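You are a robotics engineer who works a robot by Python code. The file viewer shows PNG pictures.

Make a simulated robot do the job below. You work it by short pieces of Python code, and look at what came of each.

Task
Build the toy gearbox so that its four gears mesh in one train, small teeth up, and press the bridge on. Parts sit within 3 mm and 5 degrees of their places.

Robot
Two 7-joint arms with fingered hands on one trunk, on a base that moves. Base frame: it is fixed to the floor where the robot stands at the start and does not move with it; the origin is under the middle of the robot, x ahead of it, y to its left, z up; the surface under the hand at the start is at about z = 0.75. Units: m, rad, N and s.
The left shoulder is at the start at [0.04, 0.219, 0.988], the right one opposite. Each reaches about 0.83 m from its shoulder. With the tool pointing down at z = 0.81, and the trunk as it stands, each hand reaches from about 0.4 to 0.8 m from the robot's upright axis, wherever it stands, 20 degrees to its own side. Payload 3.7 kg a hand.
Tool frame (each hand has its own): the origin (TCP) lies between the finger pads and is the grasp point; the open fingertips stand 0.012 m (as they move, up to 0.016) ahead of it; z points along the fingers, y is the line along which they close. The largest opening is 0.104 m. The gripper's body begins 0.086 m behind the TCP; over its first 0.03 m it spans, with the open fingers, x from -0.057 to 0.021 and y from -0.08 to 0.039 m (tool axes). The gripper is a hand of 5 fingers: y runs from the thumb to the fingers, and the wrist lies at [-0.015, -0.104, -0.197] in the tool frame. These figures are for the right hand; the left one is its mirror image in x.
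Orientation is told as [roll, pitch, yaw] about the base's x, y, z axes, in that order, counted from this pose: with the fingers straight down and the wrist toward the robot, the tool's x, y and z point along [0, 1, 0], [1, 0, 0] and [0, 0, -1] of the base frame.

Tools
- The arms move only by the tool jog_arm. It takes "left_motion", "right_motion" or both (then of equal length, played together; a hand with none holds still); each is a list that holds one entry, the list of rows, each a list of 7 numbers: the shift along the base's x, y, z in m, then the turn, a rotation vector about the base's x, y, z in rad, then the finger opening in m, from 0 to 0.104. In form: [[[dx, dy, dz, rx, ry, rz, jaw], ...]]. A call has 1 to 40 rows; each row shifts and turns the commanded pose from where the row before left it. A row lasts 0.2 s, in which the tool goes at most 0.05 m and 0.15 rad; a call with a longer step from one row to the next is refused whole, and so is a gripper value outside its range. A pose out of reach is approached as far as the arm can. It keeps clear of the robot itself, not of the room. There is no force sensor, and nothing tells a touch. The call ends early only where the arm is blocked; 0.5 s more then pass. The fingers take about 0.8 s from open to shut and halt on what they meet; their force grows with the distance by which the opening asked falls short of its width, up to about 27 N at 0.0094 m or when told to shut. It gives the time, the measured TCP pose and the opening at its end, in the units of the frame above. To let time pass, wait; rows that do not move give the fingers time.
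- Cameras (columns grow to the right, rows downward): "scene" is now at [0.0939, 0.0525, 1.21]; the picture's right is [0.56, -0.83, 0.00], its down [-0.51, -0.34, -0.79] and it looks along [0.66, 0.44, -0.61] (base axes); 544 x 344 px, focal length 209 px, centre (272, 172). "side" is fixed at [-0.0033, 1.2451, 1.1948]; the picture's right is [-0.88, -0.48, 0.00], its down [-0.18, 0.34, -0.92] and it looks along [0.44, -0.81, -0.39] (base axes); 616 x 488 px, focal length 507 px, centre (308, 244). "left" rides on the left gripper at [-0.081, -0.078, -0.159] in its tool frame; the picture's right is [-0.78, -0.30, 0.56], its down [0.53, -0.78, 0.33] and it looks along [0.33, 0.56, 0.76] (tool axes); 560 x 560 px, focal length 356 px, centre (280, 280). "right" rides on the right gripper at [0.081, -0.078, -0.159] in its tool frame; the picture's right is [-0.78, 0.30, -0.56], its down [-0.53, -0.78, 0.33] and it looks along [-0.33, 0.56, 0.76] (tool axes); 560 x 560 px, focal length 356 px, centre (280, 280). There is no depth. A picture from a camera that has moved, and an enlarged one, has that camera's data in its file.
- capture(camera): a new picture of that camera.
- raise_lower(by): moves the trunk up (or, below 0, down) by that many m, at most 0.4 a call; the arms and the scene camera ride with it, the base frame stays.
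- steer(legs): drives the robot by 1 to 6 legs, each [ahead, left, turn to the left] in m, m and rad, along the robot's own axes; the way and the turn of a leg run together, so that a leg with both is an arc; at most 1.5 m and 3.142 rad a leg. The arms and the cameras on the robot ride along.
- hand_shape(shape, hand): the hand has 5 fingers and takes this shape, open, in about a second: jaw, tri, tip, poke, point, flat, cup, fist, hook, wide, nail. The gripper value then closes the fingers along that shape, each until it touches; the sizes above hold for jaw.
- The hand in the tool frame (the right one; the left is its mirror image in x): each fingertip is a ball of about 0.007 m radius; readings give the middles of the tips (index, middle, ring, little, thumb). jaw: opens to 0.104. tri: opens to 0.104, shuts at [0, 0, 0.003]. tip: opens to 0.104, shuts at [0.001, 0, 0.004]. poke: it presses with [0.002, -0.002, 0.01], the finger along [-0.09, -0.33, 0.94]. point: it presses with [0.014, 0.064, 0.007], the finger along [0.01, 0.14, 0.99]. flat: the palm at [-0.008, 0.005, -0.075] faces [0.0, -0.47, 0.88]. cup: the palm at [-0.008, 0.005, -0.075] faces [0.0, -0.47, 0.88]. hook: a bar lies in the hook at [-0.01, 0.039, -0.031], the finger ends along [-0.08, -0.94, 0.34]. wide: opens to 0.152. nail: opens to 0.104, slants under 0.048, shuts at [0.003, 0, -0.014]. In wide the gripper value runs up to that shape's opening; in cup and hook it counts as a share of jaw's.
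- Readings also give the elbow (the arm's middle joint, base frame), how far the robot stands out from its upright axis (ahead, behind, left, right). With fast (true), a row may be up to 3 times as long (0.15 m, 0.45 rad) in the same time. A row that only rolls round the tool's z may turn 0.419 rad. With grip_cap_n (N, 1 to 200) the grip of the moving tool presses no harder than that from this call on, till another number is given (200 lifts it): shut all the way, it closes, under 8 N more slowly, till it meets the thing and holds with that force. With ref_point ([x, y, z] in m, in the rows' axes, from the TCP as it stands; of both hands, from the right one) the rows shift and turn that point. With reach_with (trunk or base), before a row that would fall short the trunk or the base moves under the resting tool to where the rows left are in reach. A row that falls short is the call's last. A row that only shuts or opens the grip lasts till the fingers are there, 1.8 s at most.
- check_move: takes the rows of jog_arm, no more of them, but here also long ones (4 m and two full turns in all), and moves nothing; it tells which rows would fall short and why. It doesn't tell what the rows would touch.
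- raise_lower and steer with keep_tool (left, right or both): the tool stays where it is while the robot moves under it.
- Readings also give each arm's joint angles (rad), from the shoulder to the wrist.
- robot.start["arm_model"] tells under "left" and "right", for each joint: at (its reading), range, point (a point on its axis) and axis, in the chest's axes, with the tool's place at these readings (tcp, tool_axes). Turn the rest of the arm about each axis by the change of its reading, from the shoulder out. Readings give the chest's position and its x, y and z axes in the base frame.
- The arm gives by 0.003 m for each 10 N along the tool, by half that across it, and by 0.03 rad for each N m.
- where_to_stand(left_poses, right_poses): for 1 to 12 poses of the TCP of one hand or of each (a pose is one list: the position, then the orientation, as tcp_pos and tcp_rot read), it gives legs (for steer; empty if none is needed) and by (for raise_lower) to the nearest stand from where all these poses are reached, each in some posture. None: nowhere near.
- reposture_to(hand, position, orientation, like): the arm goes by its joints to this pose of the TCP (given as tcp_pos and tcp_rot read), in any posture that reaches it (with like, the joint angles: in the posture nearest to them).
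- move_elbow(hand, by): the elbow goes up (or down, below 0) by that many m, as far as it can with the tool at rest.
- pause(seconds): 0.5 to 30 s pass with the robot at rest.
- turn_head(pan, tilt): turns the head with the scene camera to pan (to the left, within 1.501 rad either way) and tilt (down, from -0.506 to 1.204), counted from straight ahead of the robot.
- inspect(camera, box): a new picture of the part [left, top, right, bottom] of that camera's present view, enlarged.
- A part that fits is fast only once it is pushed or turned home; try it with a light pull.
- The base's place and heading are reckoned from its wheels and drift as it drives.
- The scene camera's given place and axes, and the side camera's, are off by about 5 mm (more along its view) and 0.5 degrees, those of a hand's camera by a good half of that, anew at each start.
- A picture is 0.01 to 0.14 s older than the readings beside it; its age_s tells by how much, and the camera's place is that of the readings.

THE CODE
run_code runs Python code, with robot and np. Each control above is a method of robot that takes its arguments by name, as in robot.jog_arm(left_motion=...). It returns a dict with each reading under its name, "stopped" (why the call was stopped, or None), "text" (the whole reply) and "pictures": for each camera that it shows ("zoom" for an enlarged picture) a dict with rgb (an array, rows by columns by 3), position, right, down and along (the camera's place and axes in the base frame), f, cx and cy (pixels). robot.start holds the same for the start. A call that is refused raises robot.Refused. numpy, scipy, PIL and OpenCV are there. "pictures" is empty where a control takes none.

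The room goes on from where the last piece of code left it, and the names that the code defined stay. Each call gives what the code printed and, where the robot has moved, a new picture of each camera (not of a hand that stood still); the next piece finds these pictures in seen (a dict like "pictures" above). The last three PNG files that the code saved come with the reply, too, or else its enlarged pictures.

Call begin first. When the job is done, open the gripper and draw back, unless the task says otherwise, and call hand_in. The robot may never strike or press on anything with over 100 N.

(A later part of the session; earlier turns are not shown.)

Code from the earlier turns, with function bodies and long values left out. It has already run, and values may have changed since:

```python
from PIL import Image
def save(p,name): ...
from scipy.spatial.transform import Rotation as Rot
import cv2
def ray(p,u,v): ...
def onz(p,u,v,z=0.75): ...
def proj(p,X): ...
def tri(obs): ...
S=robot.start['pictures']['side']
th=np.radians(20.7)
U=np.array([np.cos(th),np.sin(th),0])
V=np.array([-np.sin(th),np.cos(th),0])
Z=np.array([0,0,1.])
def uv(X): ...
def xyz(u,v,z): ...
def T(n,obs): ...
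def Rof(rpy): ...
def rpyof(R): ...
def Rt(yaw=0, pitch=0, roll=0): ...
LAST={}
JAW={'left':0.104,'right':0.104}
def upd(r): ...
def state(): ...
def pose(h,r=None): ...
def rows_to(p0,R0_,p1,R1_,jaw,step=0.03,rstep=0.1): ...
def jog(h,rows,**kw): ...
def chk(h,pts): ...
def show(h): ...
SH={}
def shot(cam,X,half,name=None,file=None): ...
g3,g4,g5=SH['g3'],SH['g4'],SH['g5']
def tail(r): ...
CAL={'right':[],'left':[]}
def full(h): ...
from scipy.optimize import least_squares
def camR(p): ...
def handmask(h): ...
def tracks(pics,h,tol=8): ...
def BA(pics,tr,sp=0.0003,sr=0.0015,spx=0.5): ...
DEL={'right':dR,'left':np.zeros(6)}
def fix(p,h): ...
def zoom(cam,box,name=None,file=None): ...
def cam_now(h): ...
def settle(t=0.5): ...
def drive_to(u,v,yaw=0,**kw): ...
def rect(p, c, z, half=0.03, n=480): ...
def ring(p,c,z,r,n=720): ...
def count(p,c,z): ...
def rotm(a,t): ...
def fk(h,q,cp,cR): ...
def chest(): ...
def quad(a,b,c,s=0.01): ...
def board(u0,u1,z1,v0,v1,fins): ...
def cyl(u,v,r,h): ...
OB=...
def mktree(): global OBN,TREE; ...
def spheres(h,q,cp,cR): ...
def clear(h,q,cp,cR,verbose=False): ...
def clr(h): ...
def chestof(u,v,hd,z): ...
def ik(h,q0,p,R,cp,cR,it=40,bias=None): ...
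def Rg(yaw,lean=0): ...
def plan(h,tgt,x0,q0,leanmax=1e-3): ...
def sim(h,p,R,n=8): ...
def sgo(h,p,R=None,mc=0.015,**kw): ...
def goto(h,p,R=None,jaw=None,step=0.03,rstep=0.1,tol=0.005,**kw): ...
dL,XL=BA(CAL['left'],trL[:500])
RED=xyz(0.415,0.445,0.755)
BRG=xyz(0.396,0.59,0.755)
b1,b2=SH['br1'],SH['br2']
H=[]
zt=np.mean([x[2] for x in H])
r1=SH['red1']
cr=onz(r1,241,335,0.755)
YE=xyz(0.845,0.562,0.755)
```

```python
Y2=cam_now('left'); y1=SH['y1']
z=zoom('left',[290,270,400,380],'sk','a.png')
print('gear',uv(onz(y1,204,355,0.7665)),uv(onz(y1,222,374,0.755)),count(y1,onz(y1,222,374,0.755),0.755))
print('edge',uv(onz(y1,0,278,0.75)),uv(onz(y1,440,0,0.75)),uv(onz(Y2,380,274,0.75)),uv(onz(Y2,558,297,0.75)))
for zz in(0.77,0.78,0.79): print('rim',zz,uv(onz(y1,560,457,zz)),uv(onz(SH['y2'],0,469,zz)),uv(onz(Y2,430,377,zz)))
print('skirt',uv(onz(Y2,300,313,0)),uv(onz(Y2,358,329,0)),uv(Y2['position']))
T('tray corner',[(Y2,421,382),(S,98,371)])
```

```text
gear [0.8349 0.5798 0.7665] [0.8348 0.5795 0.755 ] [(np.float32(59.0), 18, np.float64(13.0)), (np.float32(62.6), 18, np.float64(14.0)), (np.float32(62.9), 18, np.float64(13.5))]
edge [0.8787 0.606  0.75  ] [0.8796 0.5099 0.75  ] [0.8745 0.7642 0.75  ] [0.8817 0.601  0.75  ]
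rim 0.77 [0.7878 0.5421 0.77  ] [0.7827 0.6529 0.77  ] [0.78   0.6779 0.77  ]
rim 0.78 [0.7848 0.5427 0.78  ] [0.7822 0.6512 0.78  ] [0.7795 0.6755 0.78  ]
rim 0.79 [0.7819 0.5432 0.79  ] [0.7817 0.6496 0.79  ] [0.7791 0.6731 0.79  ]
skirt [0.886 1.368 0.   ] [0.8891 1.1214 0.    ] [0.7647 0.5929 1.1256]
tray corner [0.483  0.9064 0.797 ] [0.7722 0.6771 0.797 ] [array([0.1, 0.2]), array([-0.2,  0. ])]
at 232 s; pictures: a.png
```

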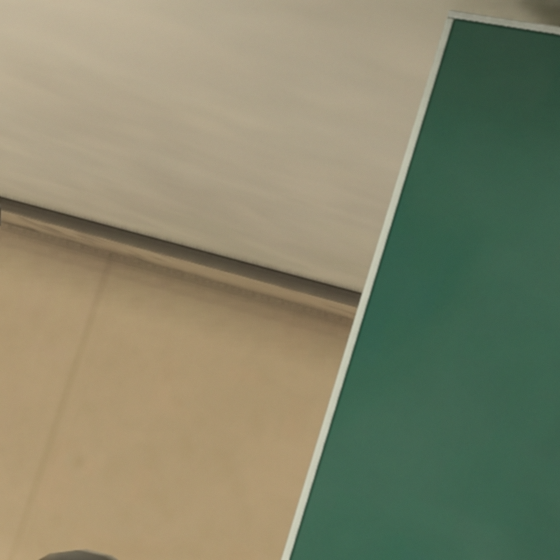

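```python
for zz in (0.06,0.08,0.1): print(zz,uv(onz(z,0,197,zz)),uv(onz(z,361,293,zz)))
print('foot',uv(onz(z,0,222,0)),uv(onz(z,355,320,0)))
OB['tray']=np.vstack([quad((0.781,0.47,0.75),(0.781,0.47,0.79),(0.781,0.68,0.75)),quad((0.64,0.47,0.79),(0.781,0.47,0.79),(0.64,0.68,0.79))]);mktree()
YE=xyz(0.8349,0.5798,0.7665)
for yaw in(-90,-70,-20,-10,0,10,20,30,40,50):
  for lean in ((0,15,-15) if yaw<-50 else (0,)):
    R=Rg(yaw,lean); q,e=ik('left',LAST['left_joint angles'],YE,R,*chest(),it=80); print(yaw,lean,round(e,4),q.round(2),end=' ');clear('left',q,*chest(),True)
```

```text
0.06 [0.8845 1.3755 0.06  ] [0.8895 1.0852 0.06  ]
0.08 [0.8822 1.3608 0.08  ] [0.8872 1.0759 0.08  ]
0.1 [0.88   1.3461 0.1   ] [0.8848 1.0667 0.1   ]
foot [0.8728 1.4116 0.    ] [0.8782 1.1111 0.    ]
-90 0 0.098 [ 1.32  0.16 -1.46  0.08  2.2  -1.35 -1.82] clear -0.008 fing-tray; wall 0.084 hand
-90 15 0.0551 [ 1.28  0.36 -1.46  0.48  2.18 -1.04 -1.83] clear -0.008 fing-tray; wall 0.067 hand
-90 -15 0.1319 [ 1.32  0.34 -1.47  0.48  2.17 -1.36 -1.48] clear -0.002 fing-tray; wall 0.106 wrist
-70 0 0.0613 [ 1.29  0.36 -1.51  0.51  2.15 -0.96 -1.36] clear -0.004 fing-tray; wall 0.055 hand
-70 15 0.0306 [ 1.29  0.15 -1.4   0.09  2.13 -0.99 -1.7 ] clear -0.002 fing-tray; wall 0.032 hand
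-70 -15 0.1054 [ 1.28  0.37 -1.43  0.48  2.17 -1.19 -1.24] clear -0.011 fing-tray; wall 0.082 hand
-20 0 0.0001 [ 1.31  0.18 -1.55  0.25  1.81 -0.71 -0.45] clear 0.013 fing-tray; wall 0.006 hand
-10 0 0.0001 [ 1.34  0.26 -1.69  0.48  1.6  -0.64  0.04] clear 0.011 fing-tray; wall 0.011 hand
0 0 0.0 [ 1.36  0.26 -1.76  0.56  1.4  -0.65  0.44] clear 0.011 fing-tray; wall 0.012 fing
10 0 0.0 [ 1.37  0.24 -1.79  0.58  1.25 -0.72  0.74] clear 0.011 fing-tray; wall 0.013 fing
20 0 0.0002 [ 1.37  0.19 -1.82  0.54  1.17 -0.8   0.97] clear 0.013 fing-tray; wall 0.014 fing
30 0 0.0 [ 1.36  0.11 -1.83  0.42  1.14 -0.88  1.11] clear 0.015 fing-tray; wall 0.016 fing
40 0 0.0021 [ 1.33 -0.05 -1.82  0.13  1.17 -0.93  1.14] clear 0.017 fing-tray; wall 0.021 fing
50 0 0.0679 [ 1.36 -0.01 -1.98  0.28  1.23 -1.03  1.42] clear 0.010 fing-tray; wall 0.033 hand
at 232 s; pictures: none, as the robot has not moved
```

```python
from scipy.ndimage import map_coordinates,gaussian_filter
HW,HP=0.005,0.0168; BORE=0.0022
TW={'root':0.00105,'pitch':0.00098,'tip':0.00036}
def outline(N):
    rp=0.00075*N; rr=rp-0.001875; rt=rp+0.0015
    a,b,c=(TW['root'],TW['pitch'],TW['tip']) if N>10 else (0.00088,0.00095,0.0003)
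    P=[];Tn=[]
    poly=[(rr,-a),(rp,-b),(rt,-c),(rt,c),(rp,b),(rr,a)]
    segs=[(0,1,(.45,.8)),(1,2,(.3,.7)),(2,3,(.5,)),(3,4,(.3,.7)),(4,5,(.2,.55))]
    for k in range(N):
        t=2*np.pi*k/N;Rm=np.array([[np.cos(t),-np.sin(t)],[np.sin(t),np.cos(t)]])
        for i,j,ss in segs:
            p,q=np.array(poly[i]),np.array(poly[j])
            for s in ss: P.append(Rm@(p+(q-p)*s));Tn.append(Rm@(q-p)/np.linalg.norm(q-p))
        t+=np.pi/N;P.append(rr*np.array([np.cos(t),np.sin(t)]));Tn.append([-np.sin(t),np.cos(t)])
    return np.array(P),np.array(Tn)
def gframe(x):
    # x: u,v,z of the wheel's underside centre, tilt about u, tilt about v, wheel phase, pinion phase
    return xyz(*x[:3]),Rot.from_euler('z',th).as_matrix()@Rot.from_rotvec([x[3],x[4],0]).as_matrix()
def gpts(x,N):
    c,R=gframe(x);out=[];tan=[];kind=[]
    a=np.arange(24)*np.pi/12
    for k,(P,Tn),ph,h in((0,OL[N],x[5],HW),(1,OL[10],x[6],HP),(2,(BORE*np.c_[np.cos(a),np.sin(a)],np.c_[-np.sin(a),np.cos(a)]),0,HP)):
        Rm=np.array([[np.cos(ph),-np.sin(ph)],[np.sin(ph),np.cos(ph)]])
        out.append(c+np.c_[P@Rm.T,np.full(len(P),h)]@R.T);tan.append(np.c_[Tn@Rm.T,np.zeros(len(P))]@R.T);kind+= [k]*len(P)
    return np.vstack(out),np.vstack(tan),np.array(kind)
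OL={N:outline(N) for N in(10,18,22,26,30)}
def edges(p,X,Tn,rng_mm,img):
    q=proj(p,X);t=proj(p,X+Tn*1e-4)-q;t/=np.linalg.norm(t,axis=1,keepdims=True);n=np.c_[t[:,1],-t[:,0]]
    sc=p['f']/np.mean((X-p['position'])@p['along'])/1000
    w=max(2.,rng_mm*sc);s=np.linspace(-w-1,w+1,int(4*w)+9)
    c=q[:,None]+s[None,:,None]*n[:,None]-0.5
    g=np.stack([map_coordinates(img[...,k],[c[...,1],c[...,0]],order=1,mode='nearest') for k in range(3)],-1)
    d=np.linalg.norm(np.gradient(g,s,axis=1),axis=2);d2=np.minimum(d,1e9)*np.exp(-0.5*(s/w)**2*1.5)
    i=np.clip(d2.argmax(1),1,len(s)-2);k=np.arange(len(X));a,b,cc=d[k,i-1],d[k,i],d[k,i+1]
    off=s[i]+(s[1]-s[0])*np.clip(0.5*(a-cc)/np.minimum(a-2*b+cc,-1e-6),-1,1)
    H_,W_=img.shape[:2];ok=(q[:,0]>3)&(q[:,1]>3)&(q[:,0]<W_-3)&(q[:,1]<H_-3)&(b>2.0)
    return q+off[:,None]*n,n,ok*np.minimum(1,b/6),sc
def hidden(p,X,x,kind):
    c,R=gframe(x);L=(X-c)@R;o=(p['position']-c)@R;d=(o-L);d/=d[:,2:];m=np.zeros(len(X),bool)
    for h in np.linspace(0,HP-HW,7): m|=np.linalg.norm((L+d*h)[:,:2],axis=1)<0.0093
    return m&(kind==0)
def prep(p):
    if 'g' not in p: p['g']=gaussian_filter(np.sqrt(np.asarray(p['rgb']).astype(float)*255),(0.8,0.8,0))
    return p['g']
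def phase(p,x,N,pin=False):
    c,R=gframe(x);n=720;a=np.arange(n)*2*np.pi/n;best=None
    NN=10 if pin else N;sc=[]
    phs=np.arange(24)/24*2*np.pi/NN
    for ph in phs:
        y=np.array(x,float);y[6 if pin else 5]=ph;X,Tn,kind=gpts(y,N);m=(kind==(1 if pin else 0))&~hidden(p,X,y,kind)
        q=proj(p,X[m]);t=proj(p,X[m]+Tn[m]*1e-4)-q;t/=np.linalg.norm(t,axis=1,keepdims=True);nn=np.c_[t[:,1],-t[:,0]]
        g=lambda c:np.stack([map_coordinates(prep(p)[...,k],[c[:,1]-.5,c[:,0]-.5],order=1,mode='nearest') for k in range(3)],-1)
        w=max(1.2,0.25e-3*p['f']/((c-p['position'])@p['along']))
        sc.append(np.sqrt(np.linalg.norm(g(q+w*nn)-g(q-w*nn),axis=1)).mean())
    return phs[int(np.argmax(sc))]
def gfit(pics,x0,N,free=(0,1,5,6),init=True,rngs=(0.7,0.5,0.35,0.25,0.2),kinds=(0,1,2),masks=None,quiet=False):
    x=np.array(x0,float);free=list(free)
    if init: x[5]=phase(pics[0],x,N);x[6]=phase(pics[0],x,N,True)
    for rg in rngs:
        X,Tn,kind=gpts(x,N);E=[]
        for ip,p in enumerate(pics):
            q,n,w,sc=edges(p,X,Tn,rg,prep(p));w=w*~hidden(p,X,x,kind)*np.isin(kind,kinds)
            if masks and masks[ip] is not None: w=w*masks[ip](p,X)
            E.append((q,n,w,sc))
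        def res(z):
            y=x.copy();y[free]+=z*1e-3;X=gpts(y,N)[0]
            return np.concatenate([((proj(p,X)-q)*n).sum(1)/sc*w for p,(q,n,w,sc) in zip(pics,E)])
        s=least_squares(res,np.zeros(len(free)),loss='cauchy',f_scale=rg/4,x_scale=[1 if i<3 else 50 for i in free]);x[free]+=s.x*1e-3
    w=np.concatenate([e[2] for e in E]);r=s.fun[w>0.5]
    if not quiet: print('gear N=%d uvz %s tilt %s ph %.2f %.2f  med %.3f mm inl %d/%d'%(N,x[:3].round(5),np.degrees(x[3:5]).round(1),np.degrees(x[5])%(360/N),np.degrees(x[6])%36,np.median(np.abs(r)),(np.abs(r)<0.08).sum(),len(r)))
    return x
def draw(p,X,col=(255,0,255),im=None):
    im=np.ascontiguousarray(np.asarray(p['rgb']).astype(np.uint8)).copy() if im is None else im
    for q in proj(p,np.atleast_2d(X)): cv2.circle(im,(int((q[0]-.5)*8),int((q[1]-.5)*8)),7,col,-1,cv2.LINE_AA,3)
    return im
def gdraw(p,x,N,im=None,col=(255,0,255)):
    X,Tn,kind=gpts(x,N);return draw(p,X[~hidden(p,X,x,kind)],col,im)
def sv(name,*ims):
    h=max(i.shape[0] for i in ims);Image.fromarray(np.hstack([np.pad(np.asarray(i).astype(np.uint8),((0,h-i.shape[0]),(0,0),(0,0))) for i in ims])).save(name)
xy=gfit([y1],[0.8348,0.5795,0.75,0,0,0,0],18)
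xy2=gfit([y1],xy,18,free=(0,1,2,3,4,5,6),init=False)
xr=gfit([r1],[*uv(onz(r1,211,304,0.7668))[:2],0.75,0,0,0,0],26)
xr2=gfit([r1],xr,26,free=(0,1,2,3,4,5,6),init=False)
sv('a.png',gdraw(y1,xy,18),gdraw(r1,xr,26))
```

```text
gear N=18 uvz [0.8349 0.5799 0.75  ] tilt [0. 0.] ph 5.51 19.43  med 0.109 mm inl 105/275
gear N=18 uvz [0.8356 0.58   0.749 ] tilt [ 0.4 -1.4] ph 5.39 19.72  med 0.079 mm inl 141/281
gear N=26 uvz [0.4124 0.4531 0.75  ] tilt [0. 0.] ph 10.06 11.67  med 0.085 mm inl 180/383
gear N=26 uvz [0.4129 0.4531 0.7489] tilt [ 0.1 -1.3] ph 10.04 11.47  med 0.073 mm inl 205/384
at 232 s; pictures: a.png
```

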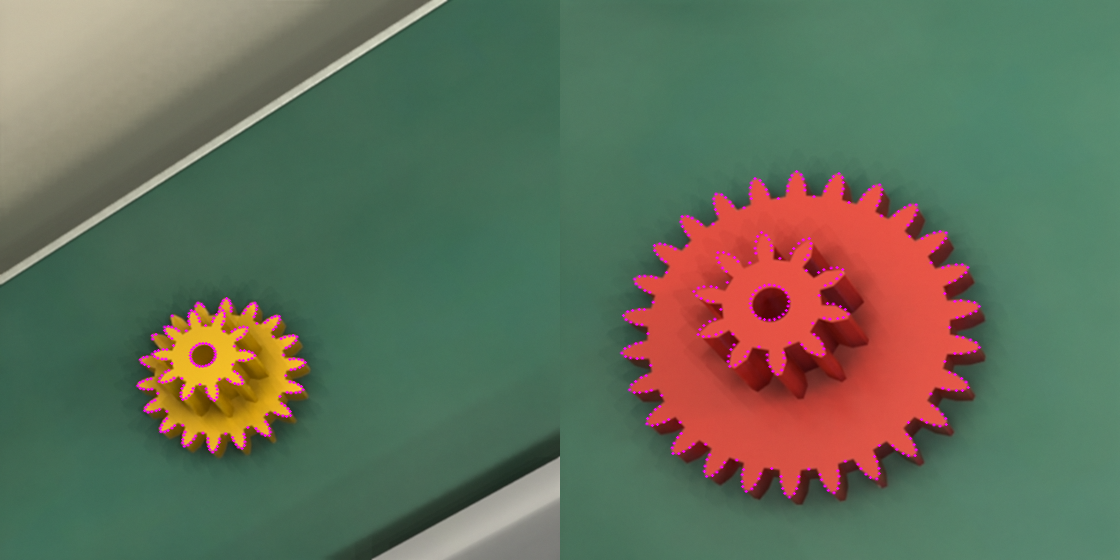

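```python
SHP=np.array([16.8,2.2, 1.05,0.98,0.36,1.875,1.5, 0.88,0.95,0.3,1.875,1.5])
def outline(N):
    a,b,c,dd,ad=(SHP[2:7] if N>10 else SHP[7:12])/1000
    rp=0.00075*N; rr=rp-dd; rt=rp+ad
    poly=np.array([(rr,-a),(rp,-b),(rt,-c),(rt,c),(rp,b),(rr,a)])
    segs=[(0,1,(.35,.8)),(1,2,(.3,.7)),(2,3,(.5,)),(3,4,(.3,.7)),(4,5,(.2,.65))]
    P=[];Tn=[]
    for i,j,ss in segs:
        for s in ss: P.append(poly[i]+(poly[j]-poly[i])*s);Tn.append((poly[j]-poly[i])/np.linalg.norm(poly[j]-poly[i]))
    t=np.pi/N;P.append(rr*np.array([np.cos(t),np.sin(t)]));Tn.append([-np.sin(t),np.cos(t)])
    P=np.array(P);Tn=np.array(Tn);e=np.exp(2j*np.pi*np.arange(N)/N)[:,None]
    f=lambda A:(lambda z:np.c_[z.real,z.imag])((e*(A[:,0]+1j*A[:,1])).ravel())
    return f(P),f(Tn)
def setshape(s):
    global SHP,HP,BORE,OL
    SHP=np.array(s);HP=SHP[0]/1000;BORE=SHP[1]/1000;OL={N:outline(N) for N in(10,18,22,26,30)}
setshape(SHP)
sr=SH['sr'];sy=SH['sy']
data=[(r1,xr.copy(),26),(y1,xy.copy(),18)]
for p,q,N in((sr,(317,161),26),(sy,(291,145),18),(SH['blue1'],(301.5,258.5),30),(SH['white1'],(265,247),22)):
    data.append((p,gfit([p],[*uv(onz(p,*q,0.7668))[:2],0.75,0,0,0,0],N,free=(0,1,2,5,6)),N))
fr=[0,1,2,5,6]
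for rg in(0.4,0.3,0.25,0.2):
    E=[]
    for p,x,N in data:
        X,Tn,kind=gpts(x,N);q,n,w,sc=edges(p,X,Tn,rg,prep(p));E.append((q,n,w*~hidden(p,X,x,kind),sc))
    s0=SHP.copy()
    def res(z):
        setshape(s0+z[:12]);o=[]
        for k,((p,x,N),(q,n,w,sc)) in enumerate(zip(data,E)):
            y=x.copy();y[fr]+=z[12+5*k:17+5*k]*1e-3;o.append(((proj(p,gpts(y,N)[0])-q)*n).sum(1)/sc*w)
        return np.concatenate(o+[[(s0[6]+z[6]-1.5)*30]])
    s=least_squares(res,np.zeros(12+5*len(data)),loss='cauchy',f_scale=rg/4,x_scale=[1]*12+[1,1,1,50,50]*len(data),max_nfev=15);res(s.x)
    for k,(p,x,N) in enumerate(data): x[fr]+=s.x[12+5*k:17+5*k]*1e-3
    print(SHP.round(2),np.median(np.abs(s.fun[s.fun!=0])))
for p,x,N in data: gfit([p],x,N,free=range(7),init=False,rngs=(0.3,0.2))
sv('a.png',gdraw(sr,data[2][1],26),gdraw(sy,data[3][1],18))
c,R=gframe(data[2][1]);
for h in(0.004,0.005,0.006): print(h,proj(sr,c+np.array([0,0,0.005-h])+0.021*np.array([-0.35,0.94,0])),proj(sr,c+np.array([0,0,0.005])+0.021*np.array([-0.35,0.94,0])))
```

```text
gear N=26 uvz [0.4191 0.4372 0.7432] tilt [0. 0.] ph 12.26 10.71  med 0.072 mm inl 172/307
gear N=18 uvz [0.8433 0.5602 0.7454] tilt [0. 0.] ph 9.09 18.56  med 0.060 mm inl 159/233
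gear N=30 uvz [ 0.8027 -0.4293  0.7471] tilt [0. 0.] ph 2.42 20.69  med 0.095 mm inl 184/424
gear N=22 uvz [ 0.7742 -0.2025  0.7481] tilt [0. 0.] ph 10.72 35.05  med 0.086 mm inl 163/344
[16.31  2.1   1.29  1.05  0.37  1.7   1.5   0.92  1.03  0.33  1.83  1.42] 0.03722247422660581
[16.17  2.1   1.3   1.06  0.37  1.7   1.5   0.92  1.05  0.32  1.82  1.43] 0.035307886764977404
[16.11  2.1   1.3   1.06  0.38  1.69  1.5   0.92  1.05  0.32  1.81  1.43] 0.031144579929131402
[16.06  2.1   1.3   1.06  0.38  1.7   1.5   0.92  1.06  0.32  1.81  1.44] 0.027778389550202037
gear N=26 uvz [0.413  0.4531 0.7483] tilt [-0.  -0.2] ph 10.06 11.42  med 0.021 mm inl 373/384
gear N=18 uvz [0.8357 0.58   0.7486] tilt [ 0.  -0.2] ph 5.48 19.45  med 0.029 mm inl 269/282
gear N=26 uvz [0.4192 0.4387 0.7449] tilt [ 0.1 -0.1] ph 9.47 10.88  med 0.027 mm inl 319/341
gear N=18 uvz [0.8441 0.5591 0.7453] tilt [ 0.1 -0. ] ph 4.67 18.58  med 0.025 mm inl 253/259
gear N=30 uvz [ 0.8028 -0.4296  0.7462] tilt [ 0.2 -0. ] ph 2.42 20.39  med 0.028 mm inl 401/424
gear N=22 uvz [ 0.7744 -0.2032  0.7455] tilt [-0.  -0.1] ph 10.71 35.22  med 0.025 mm inl 333/344
0.004 [307.8502 379.0791] [309.8075 347.9148]
0.005 [307.362  386.8516] [309.8075 347.9148]
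0.006 [306.8743 394.6168] [309.8075 347.9148]
at 232 s; pictures: a.png
```

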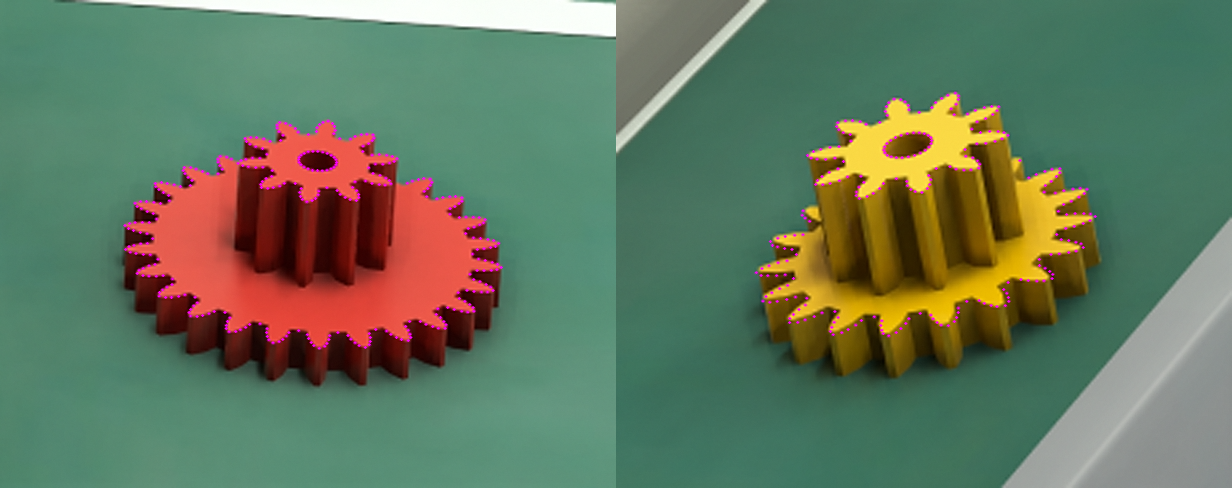

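```python
s=SHP.copy();s[0]=16.0;setshape(s)
sgo('left',xyz(0.72,0.60,0.97),Rt(30))
drive_to(0.18,0.36)
clr('left');clr('right');show('left');show('right')
jog('left',[[0,0,0,0,0,0,0.030]])
sgo('left',xyz(0.815,0.58,0.87),Rt(37.5)); settle()
def tips(h):
    p,R=pose(h);return p+np.array(LAST[h+'_fingertips'])@R.T
def ball(p,c,r=0.007,im=None,col=(0,255,255)):
    d=c-p['position'];d/=np.linalg.norm(d);a=np.cross(d,[0,0,1.]);a/=np.linalg.norm(a);b=np.cross(d,a);t=np.linspace(0,6.28,40)[:,None]
    return draw(p,c+r*(np.cos(t)*a+np.sin(t)*b),col,im)
def withtips(p,h,im=None):
    t=tips(h);return ball(p,t[4],im=ball(p,t[0],im=im))
p=shot('left',xyz(0.835,0.58,0.76),45,'y3')
p2=shot('left',pose('left')[0],75)
sv('a.png',p['rgb'],withtips(p2,'left'));clr('left');show('left')
```

```text
base [0.1806 0.3618 0.    ] 1.5880582305890238 None []
clear 0.173 fing-tray; wall 0.067 fing
clear 0.153 fing-capb; wall 0.293 fing
left uvz [0.7829 0.6033 0.9697] rpy [ 0.3  0.2 30.4] w 0.0338 q [1.82, 0.637, -1.791, 1.511, 1.136, -1.395, 1.424] elbow [0.4703 0.7654 1.1807]
right uvz [0.554  0.021  1.1761] rpy [0.2 0.  0.5] w 0.0972 q [2.431, 1.353, -1.56, 1.995, -1.445, 1.756, -2.473] elbow [ 0.292  -0.1569  1.1859]
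clear 0.074 fing-tray; wall 0.038 fing
left uvz [0.8166 0.579  0.8714] rpy [-0.1  0.2 37.2] w 0.0301 q [1.621, 0.457, -1.834, 1.278, 1.026, -1.307, 1.588] elbow [0.5042 0.7156 1.1319]
at 245 s; pictures: scene, right, left, side, a.png
```

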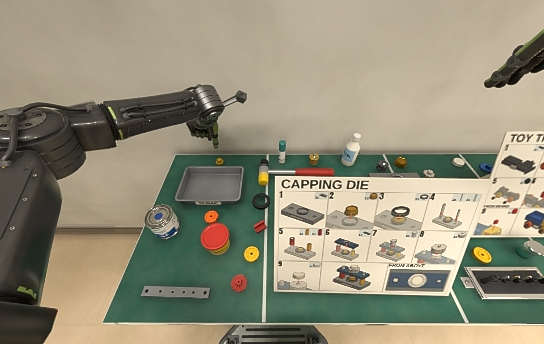

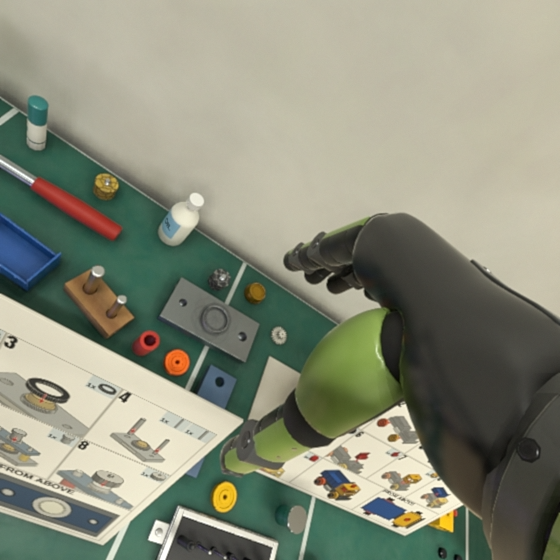

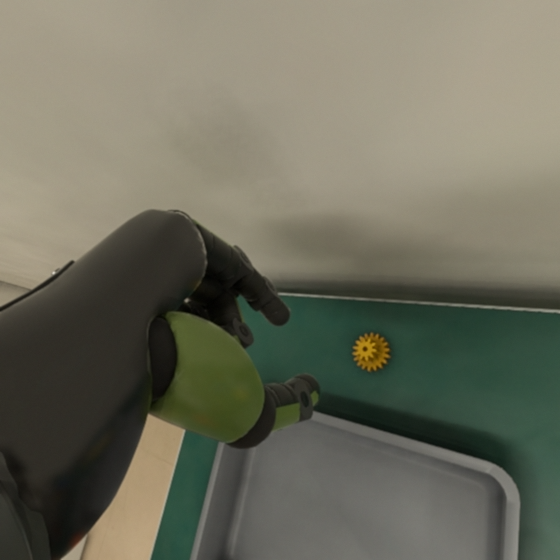

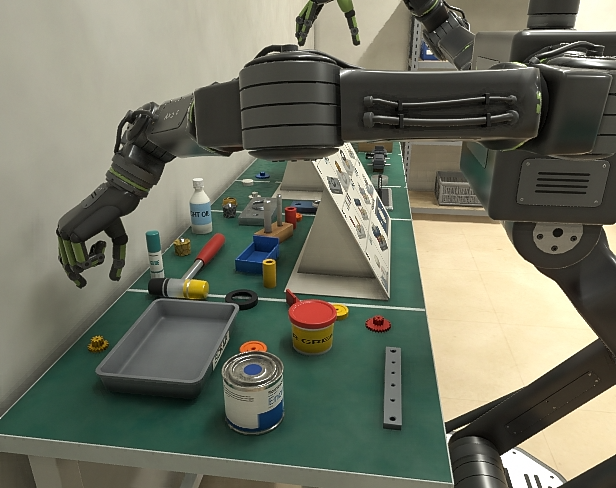

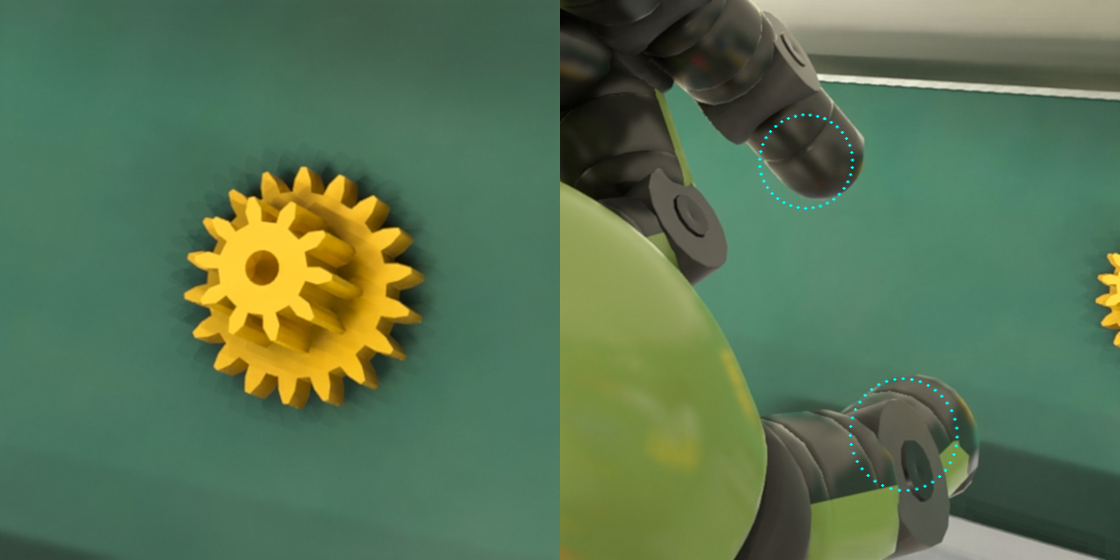

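```python
def gfind(p,q,N,z=0.75,**kw):
    return gfit([p],[*uv(onz(p,*q,z+HP))[:2],z,0,0,0,0],N,free=(0,1,2,5,6),**kw)
xy=gfind(SH['y3'],(262,267),18)
upd(robot.hand_shape(shape='tip',hand='right'));jog('right',[[0,0,0,0,0,0,0.030]]);settle()
pr=zoom('right',[210,270,330,430]);pl=zoom('left',[230,270,350,430])
sv('a.png',withtips(pr,'right')[:,::-1],withtips(pl,'left'))
print(LAST['left_fingertips'],LAST['right_fingertips'])
for h,p in(('right',pr),('left',pl)):
    P0,R=pose(h);print(h,R.T@(p['raw'][0]-P0),R.T@(p['position']-P0),R.T@p['raw'][1],p['f'],p['cx'],p['cy'],p['rgb'].shape)
```

```text
gear N=18 uvz [0.8356 0.5809 0.7474] tilt [0. 0.] ph 5.48 19.42  med 0.023 mm inl 267/279
[[0.0009, 0.0217, 0.0039], [0.0085, -0.0038, -0.0469], [0.0249, -0.0075, -0.0554], [0.0356, -0.0079, -0.0624], [-0.0001, -0.0223, 0.0026]] [[-0.0014, 0.023, 0.0046], [-0.009, -0.0035, -0.0466], [-0.0245, -0.0067, -0.055], [-0.0361, -0.0081, -0.0619], [0.0006, -0.0229, 0.0031]]
right [ 0.082  -0.0796 -0.1596] [ 0.0827 -0.0829 -0.1616] [[-0.7755 -0.5339 -0.3371]
 [ 0.2951 -0.7785  0.554 ]
 [-0.5581  0.3301  0.7612]] 1246.6 315.0 35.0 (560, 560, 3)
left [-0.0821 -0.0788 -0.1584] [-0.0794 -0.075  -0.1534] [[-0.7753  0.536   0.3341]
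 [-0.2969 -0.7762  0.5562]
 [ 0.5574  0.3321  0.7609]] 1246.6 245.0 35.0 (560, 560, 3)
at 250 s; pictures: scene, right, side, a.png
```

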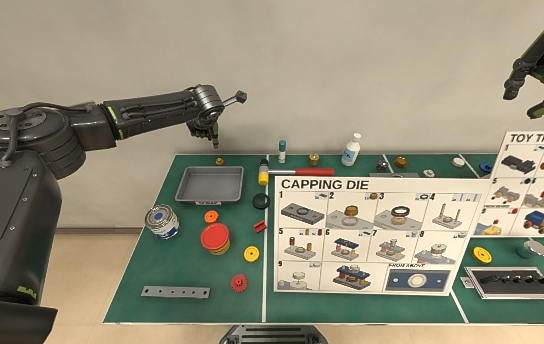

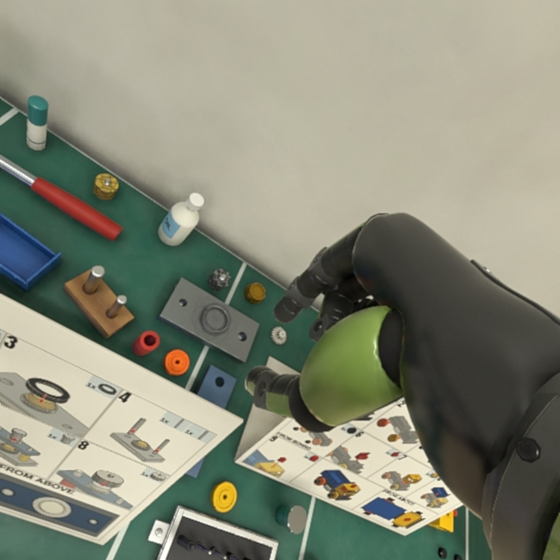

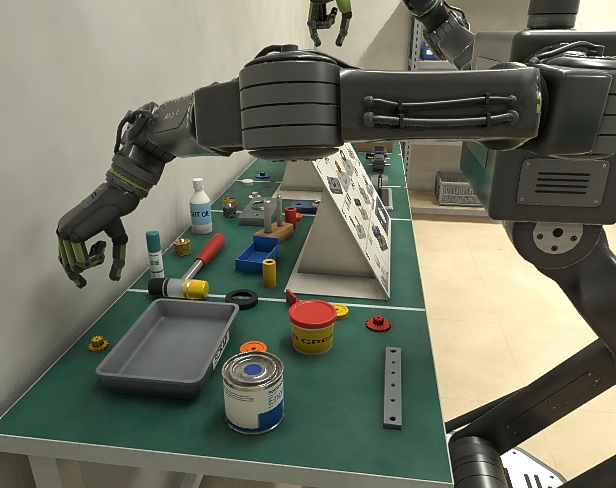

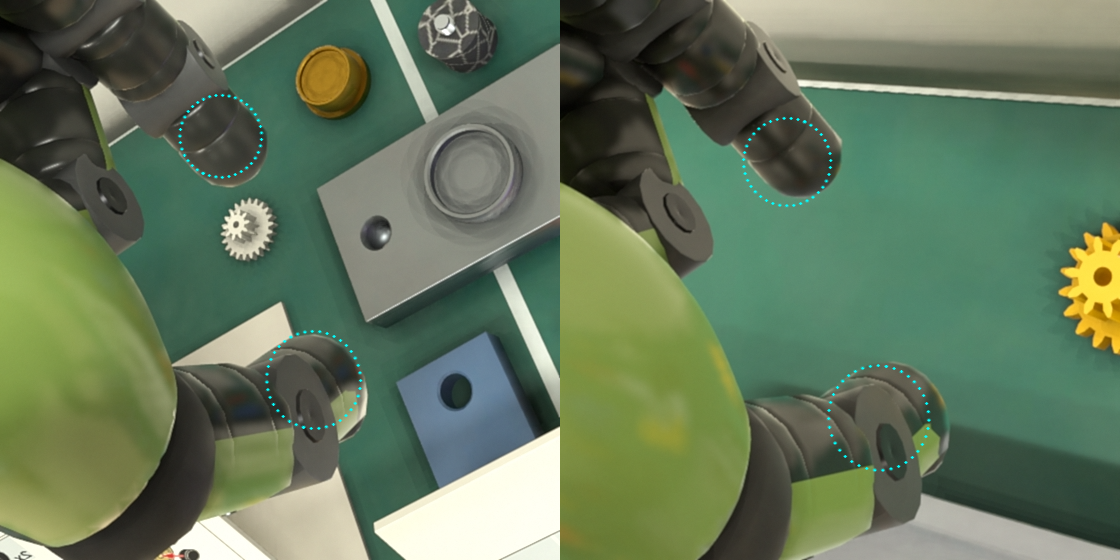

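```python
DEL['left']=np.r_[-0.0022,0.0004,0.0070,dL[3:]]
WALL=0.895
p=shot('left',xyz(0.835,0.58,0.76),45,'y3'); xy=gfit([p],xy,18,free=(0,1,2,5,6),init=False,rngs=(2,1,0.7,0.4,0.2)) 
xy=gfind(p,(262,267),18)
yawY=37.4
def fine(h,p,R,jaw=None,n=3,tol=0.0004,step=0.01,**kw):
    for k in range(n):
        p0,R0_=pose(h)
        if k and np.linalg.norm(p-p0)<tol and np.linalg.norm(Rot.from_matrix(R@R0_.T).as_rotvec())<0.005: break
        jog(h,rows_to(p0,R0_,p,R,JAW[h] if jaw is None else jaw,step,0.06),**kw);settle()
    return pose(h)[0]-p
sgo('left',xyz(xy[0],xy[1],0.80),Rt(yawY),mc=0.012,step=0.02)
print(fine('left',xyz(xy[0],xy[1],0.778),Rt(yawY)))
p=shot('left',xyz(xy[0],xy[1],0.77),60,'y4');ps=zoom('side',[68,314,128,362],'sy4')
sv('a.png',withtips(p,'left'),ps['rgb']);clr('left');show('left');print(LAST['left_fingertips'])
```

```text
gear N=18 uvz [0.835  0.5825 0.7482] tilt [0. 0.] ph 5.51 19.47  med 0.020 mm inl 261/279
gear N=18 uvz [0.8357 0.5809 0.749 ] tilt [0. 0.] ph 18.95 7.51  med 0.104 mm inl 93/222
[ 0.0015  0.0002 -0.0007]
clear 0.018 fing-tray; wall 0.022 fing
left uvz [0.8372 0.5806 0.7773] rpy [-0.3 -0.1 37.5] w 0.0301 q [1.431, 0.353, -1.852, 1.033, 0.93, -1.14, 1.595] elbow [0.516  0.6824 1.0762]
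[[0.0009, 0.0217, 0.0039], [0.0085, -0.0038, -0.0469], [0.0249, -0.0075, -0.0554], [0.0356, -0.0079, -0.0624], [-0.0001, -0.0223, 0.0026]]
at 255 s; pictures: scene, left, side, a.png
```

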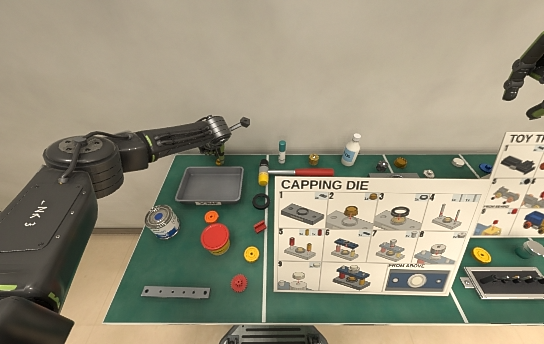

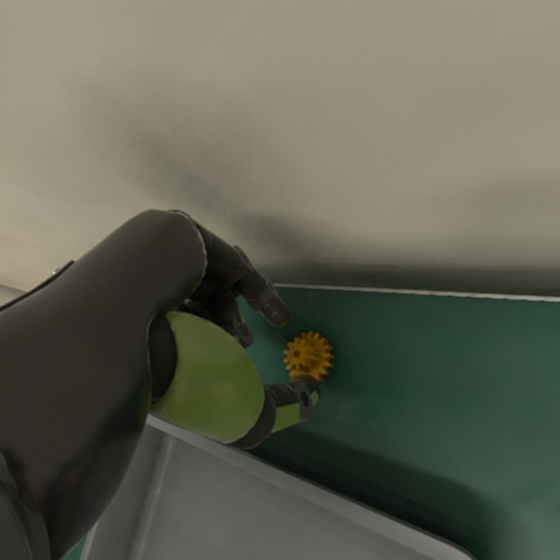

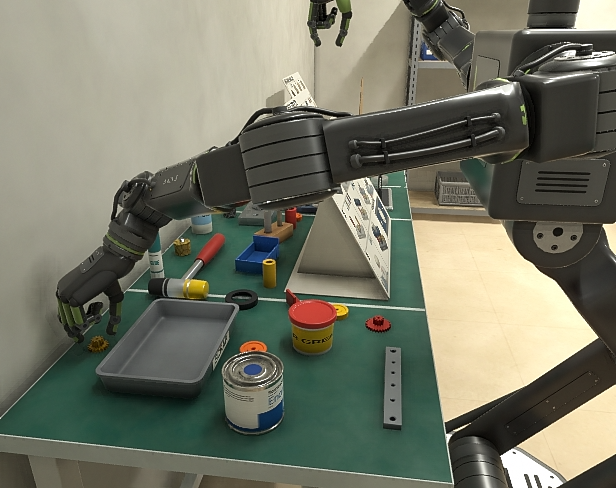

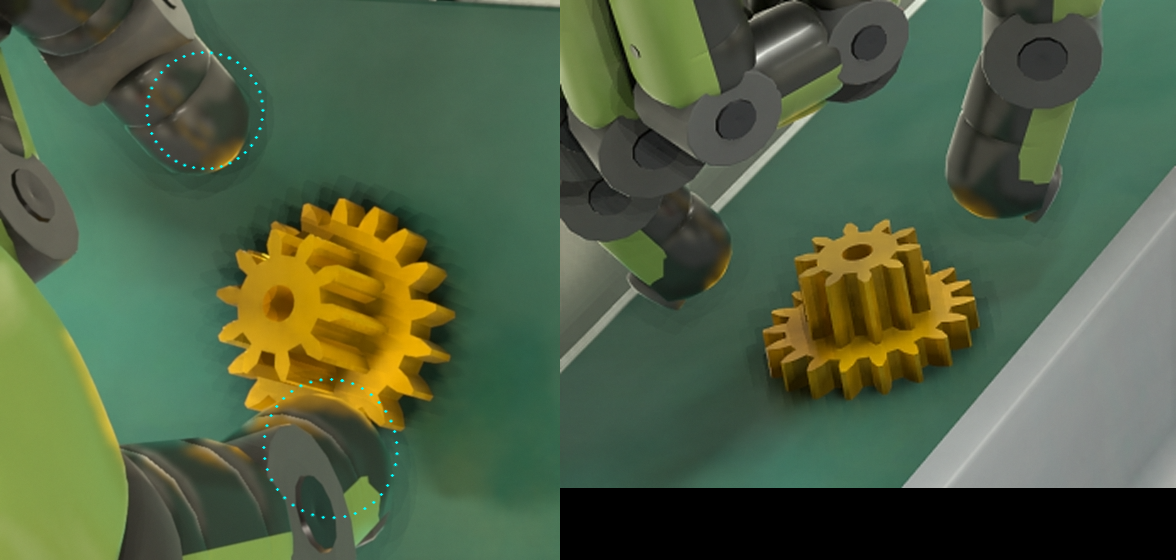

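```python
NOM={}
for h in('left','right'):
    A=np.array([p['tcp'][1].T@(np.array(p['position'])-p['tcp'][0]) for p in CAL[h]]);B=Rot.from_matrix([p['tcp'][1].T@camR(p) for p in CAL[h]])
    NOM[h]=(A.mean(0),B.mean().as_matrix());print(h,A.mean(0),A.std(0),(B*B.mean().inv()).as_rotvec().std(0));print(NOM[h][1])
Rn=np.array([[-0.7765,0.5345,0.3345],[-0.296,-0.7775,0.555],[0.557,0.3315,0.7615]])
def TC(h):
    t,R=NOM[h];d=DEL[h];return t+R@d[:3],R@Rot.from_rotvec(d[3:]).as_matrix()
def fix(p,h,tcp=None):
    p=dict(p)
    if 'raw' not in p: p['raw']=(np.array(p['position']),camR(p))
    P0,R=tcp or pose(h);t,Rc=TC(h)
    p['position']=P0+R@t;p['right'],p['down'],p['along']=(R@Rc).T;p['hand']=h;p['tcp']=(P0,R);return p
p=fix(SH['y4'],'left');ps=SH['sy4']
xy=gfind(p,(279,303),18);xs=gfind(ps,(297,252),18,z=0.745)
xy7=gfit([p],xy,18,free=range(7),init=False,rngs=(.3,.2))
ps=dict(ps);ps['position']=ps['position']+xyz(*(xy[:3]-xs[:3]))
sv('a.png',gdraw(p,xy,18,withtips(p,'left')),withtips(ps,'left'))
P0,R=pose('left');print('gear in tool',R.T@(xyz(*xy[:3])-P0))
```

```text
left [-0.0811 -0.0785 -0.159 ] [0.0009 0.0011 0.0006] [0.0015 0.0011 0.0017]
[[-0.7759  0.535   0.3343]
 [-0.2964 -0.7769  0.5556]
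 [ 0.557   0.332   0.7613]]
right [ 0.0813 -0.0781 -0.1589] [0.0007 0.0006 0.0008] [0.0017 0.0016 0.0014]
[[-0.7759 -0.535  -0.3342]
 [ 0.296  -0.7766  0.5561]
 [-0.5571  0.3325  0.7609]]
gear N=18 uvz [0.8353 0.5833 0.7492] tilt [0. 0.] ph 5.58 19.55  med 0.035 mm inl 202/246
gear N=18 uvz [0.8434 0.5602 0.7462] tilt [0. 0.] ph 4.62 18.56  med 0.037 mm inl 229/260
gear N=18 uvz [0.8353 0.5833 0.7492] tilt [-0.1 -0.1] ph 5.53 19.53  med 0.034 mm inl 202/245
gear in tool [0.0034 0.0002 0.0281]
at 255 s; pictures: a.png
```

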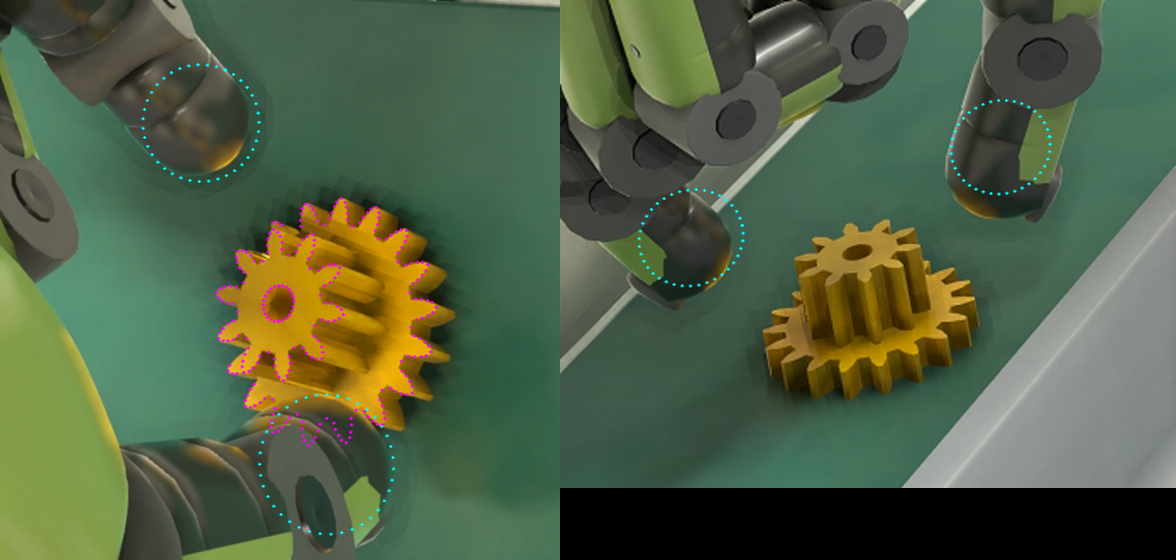

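```python
P0,R=pose('left')
for nm,a,b,k in(('index',(197,121),(124,256),0),('thumb',(322,468),(438,170),4)):
    X,e=tri([(p,*a),(ps,*b)]);print(nm,R.T@(X-P0),LAST['left_fingertips'][k],e)
sv('a.png',zoom('left',[255,285,305,335])['rgb'],zoom('left',[275,365,335,425])['rgb'])
sv('b.png',zoom('side',[70,326,94,345])['rgb'],zoom('side',[100,318,124,337])['rgb'])
```

```text
index [0.0023 0.0233 0.0058] [0.0009, 0.0217, 0.0039] [array([0.1, 0.5]), array([-0.8,  0.1])]
thumb [ 0.0019 -0.0213  0.0053] [-0.0001, -0.0223, 0.0026] [array([-0.6, -2.3]), array([1.3, 0.2])]
at 255 s; pictures: a.png, b.png
```

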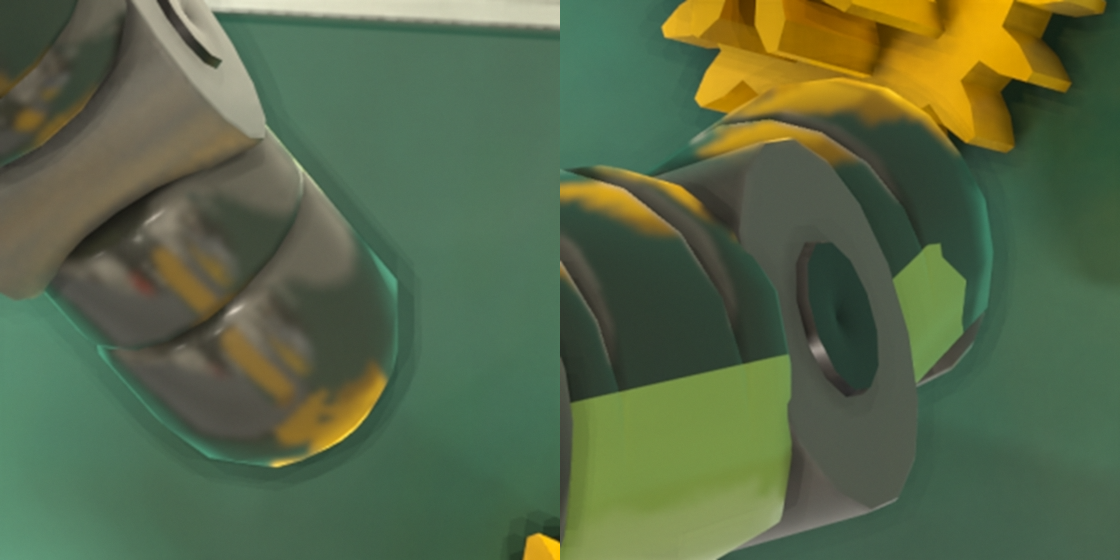

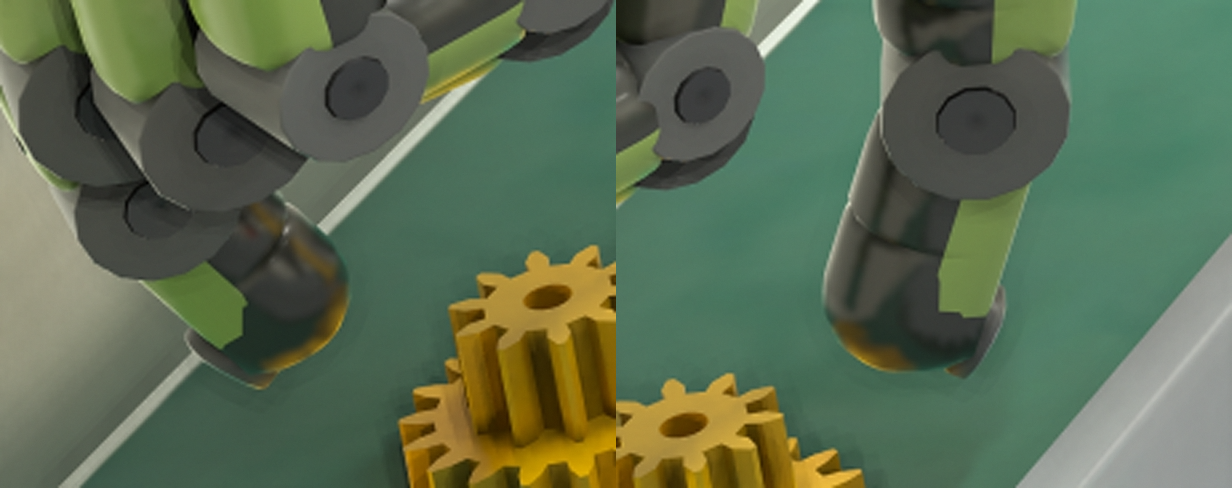

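```python
DEL['left']=np.r_[-0.0018,-0.00026,0.0040,dL[3:]]
def coarse(p,x,N,rad=0.003,ph=False,kinds=(0,1,2)):
    g=prep(p);gx=np.gradient(g,axis=1);gy=np.gradient(g,axis=0)
    x=np.array(x,float);sc=p['f']/((xyz(*x[:3])-p['position'])@p['along'])
    Jxx=gaussian_filter((gx*gx).sum(2),sc*1e-4);Jyy=gaussian_filter((gy*gy).sum(2),sc*1e-4);Jxy=gaussian_filter((gx*gy).sum(2),sc*1e-4)
    st=0.00025;d=np.arange(-rad,rad+1e-6,st);D=np.array([(a,b) for a in d for b in d]);Dx=D[:,:1]*U+D[:,1:]*V
    def score(y,ks):
        X,Tn,kind=gpts(y,N);m=np.isin(kind,ks)&~hidden(p,X,y,kind);X=X[m];Tn=Tn[m];w=np.where(kind[m]==2,2.,1.)
        q=proj(p,X);t=proj(p,X+Tn*1e-4)-q;t/=np.linalg.norm(t,axis=1,keepdims=True);nx,ny=t[:,1],-t[:,0]
        Q=proj(p,X[None]+Dx[:,None]).astype(int);a=np.clip(Q[...,1],0,g.shape[0]-1);b=np.clip(Q[...,0],0,g.shape[1]-1)
        al=Jxx[a,b]*nx*nx+Jyy[a,b]*ny*ny+2*Jxy[a,b]*nx*ny;tot=Jxx[a,b]+Jyy[a,b]
        return (((2*al-tot)/(tot+1.5))*w).sum(1)
    if not ph:
        s=score(x,kinds);x[:2]+=D[s.argmax()];return x
    Sw=[];Sp=[];pw=np.arange(12)/12*2*np.pi/N;pp=np.arange(12)/12*2*np.pi/10
    for a,b in zip(pw,pp):
        y=x.copy();y[5]=a;y[6]=b;Sw.append(score(y,(0,)));Sp.append(score(y,(1,2)))
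    Sw=np.array(Sw);Sp=np.array(Sp);k=(Sw.max(0)+Sp.max(0)).argmax();x[:2]+=D[k];x[5]=pw[Sw[:,k].argmax()];x[6]=pp[Sp[:,k].argmax()];return x
def track(p,x,N,rad=0.003,ph=False,free=(0,1,2,5,6),**kw):
    return gfit([p],coarse(p,x,N,rad,ph),N,free=free,init=False,rngs=(0.5,0.4,0.3,0.25,0.2),**kw)
def intool(h,x):
    P0,R=pose(h);c,Rg_=gframe(x);return R.T@(c-P0)
def nudge(h,dp,rv=(0,0,0),jaw=None,step=0.004,wait=True,**kw):
    dp=np.array(dp,float);rv=np.array(rv,float);n=int(max(1,np.ceil(np.linalg.norm(dp)/step),np.ceil(np.linalg.norm(rv)/0.05)))
    r=jog(h,[[*map(float,dp/n),*map(float,rv/n),float(JAW[h] if jaw is None else jaw)]]*n,**kw)
    if tail(r): print(tail(r))
    if wait: settle()
    return r
def look(h,x,N,half=55,rad=0.003,ph=False,**kw):
    p=shot(h,xyz(*x[:3])+0.01*Z,half);x=track(p,x,N,rad,ph,**kw);print('   in tool',intool(h,x)*1000);return p,x
GT=np.array([0.0003,-0.0003,0.0163])
p,xy=look('left',xy,18)
nudge('left',pose('left')[1]@(intool('left',xy)-GT-[0,0,0.002]))
p,xy=look('left',xy,18)
nudge('left',pose('left')[1]@(intool('left',xy)-GT))
p,xy=look('left',xy,18)
ps=zoom('side',[73,322,121,360])
sv('a.png',gdraw(p,xy,18,withtips(p,'left')),ps['rgb']);clr('left');show('left')
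```

```text
gear N=18 uvz [0.8353 0.5812 0.7515] tilt [0. 0.] ph 5.55 19.50  med 0.031 mm inl 206/246
   in tool [ 1.7552 -1.0983 25.803 ]
["left joints allow a turn about the tool's z of: [0.873, -0.698]"]
gear N=18 uvz [0.8338 0.5819 0.7509] tilt [0. 0.] ph 5.63 19.62  med 0.034 mm inl 211/248
   in tool [ 0.2546 -0.0811 17.8504]
["left joints allow a turn about the tool's z of: [0.873, -0.698]"]
gear N=18 uvz [0.8345 0.5814 0.75  ] tilt [0. 0.] ph 5.55 19.55  med 0.037 mm inl 205/247
   in tool [ 0.7448 -0.7862 16.7283]
clear 0.018 fing-tray; wall 0.023 fing
left uvz [0.8355 0.5813 0.7667] rpy [-0.3 -0.1 37.5] w 0.0301 q [1.44, 0.346, -1.892, 1.028, 0.951, -1.117, 1.613] elbow [0.5173 0.6797 1.0738]
at 257 s; pictures: scene, left, side, a.png
```

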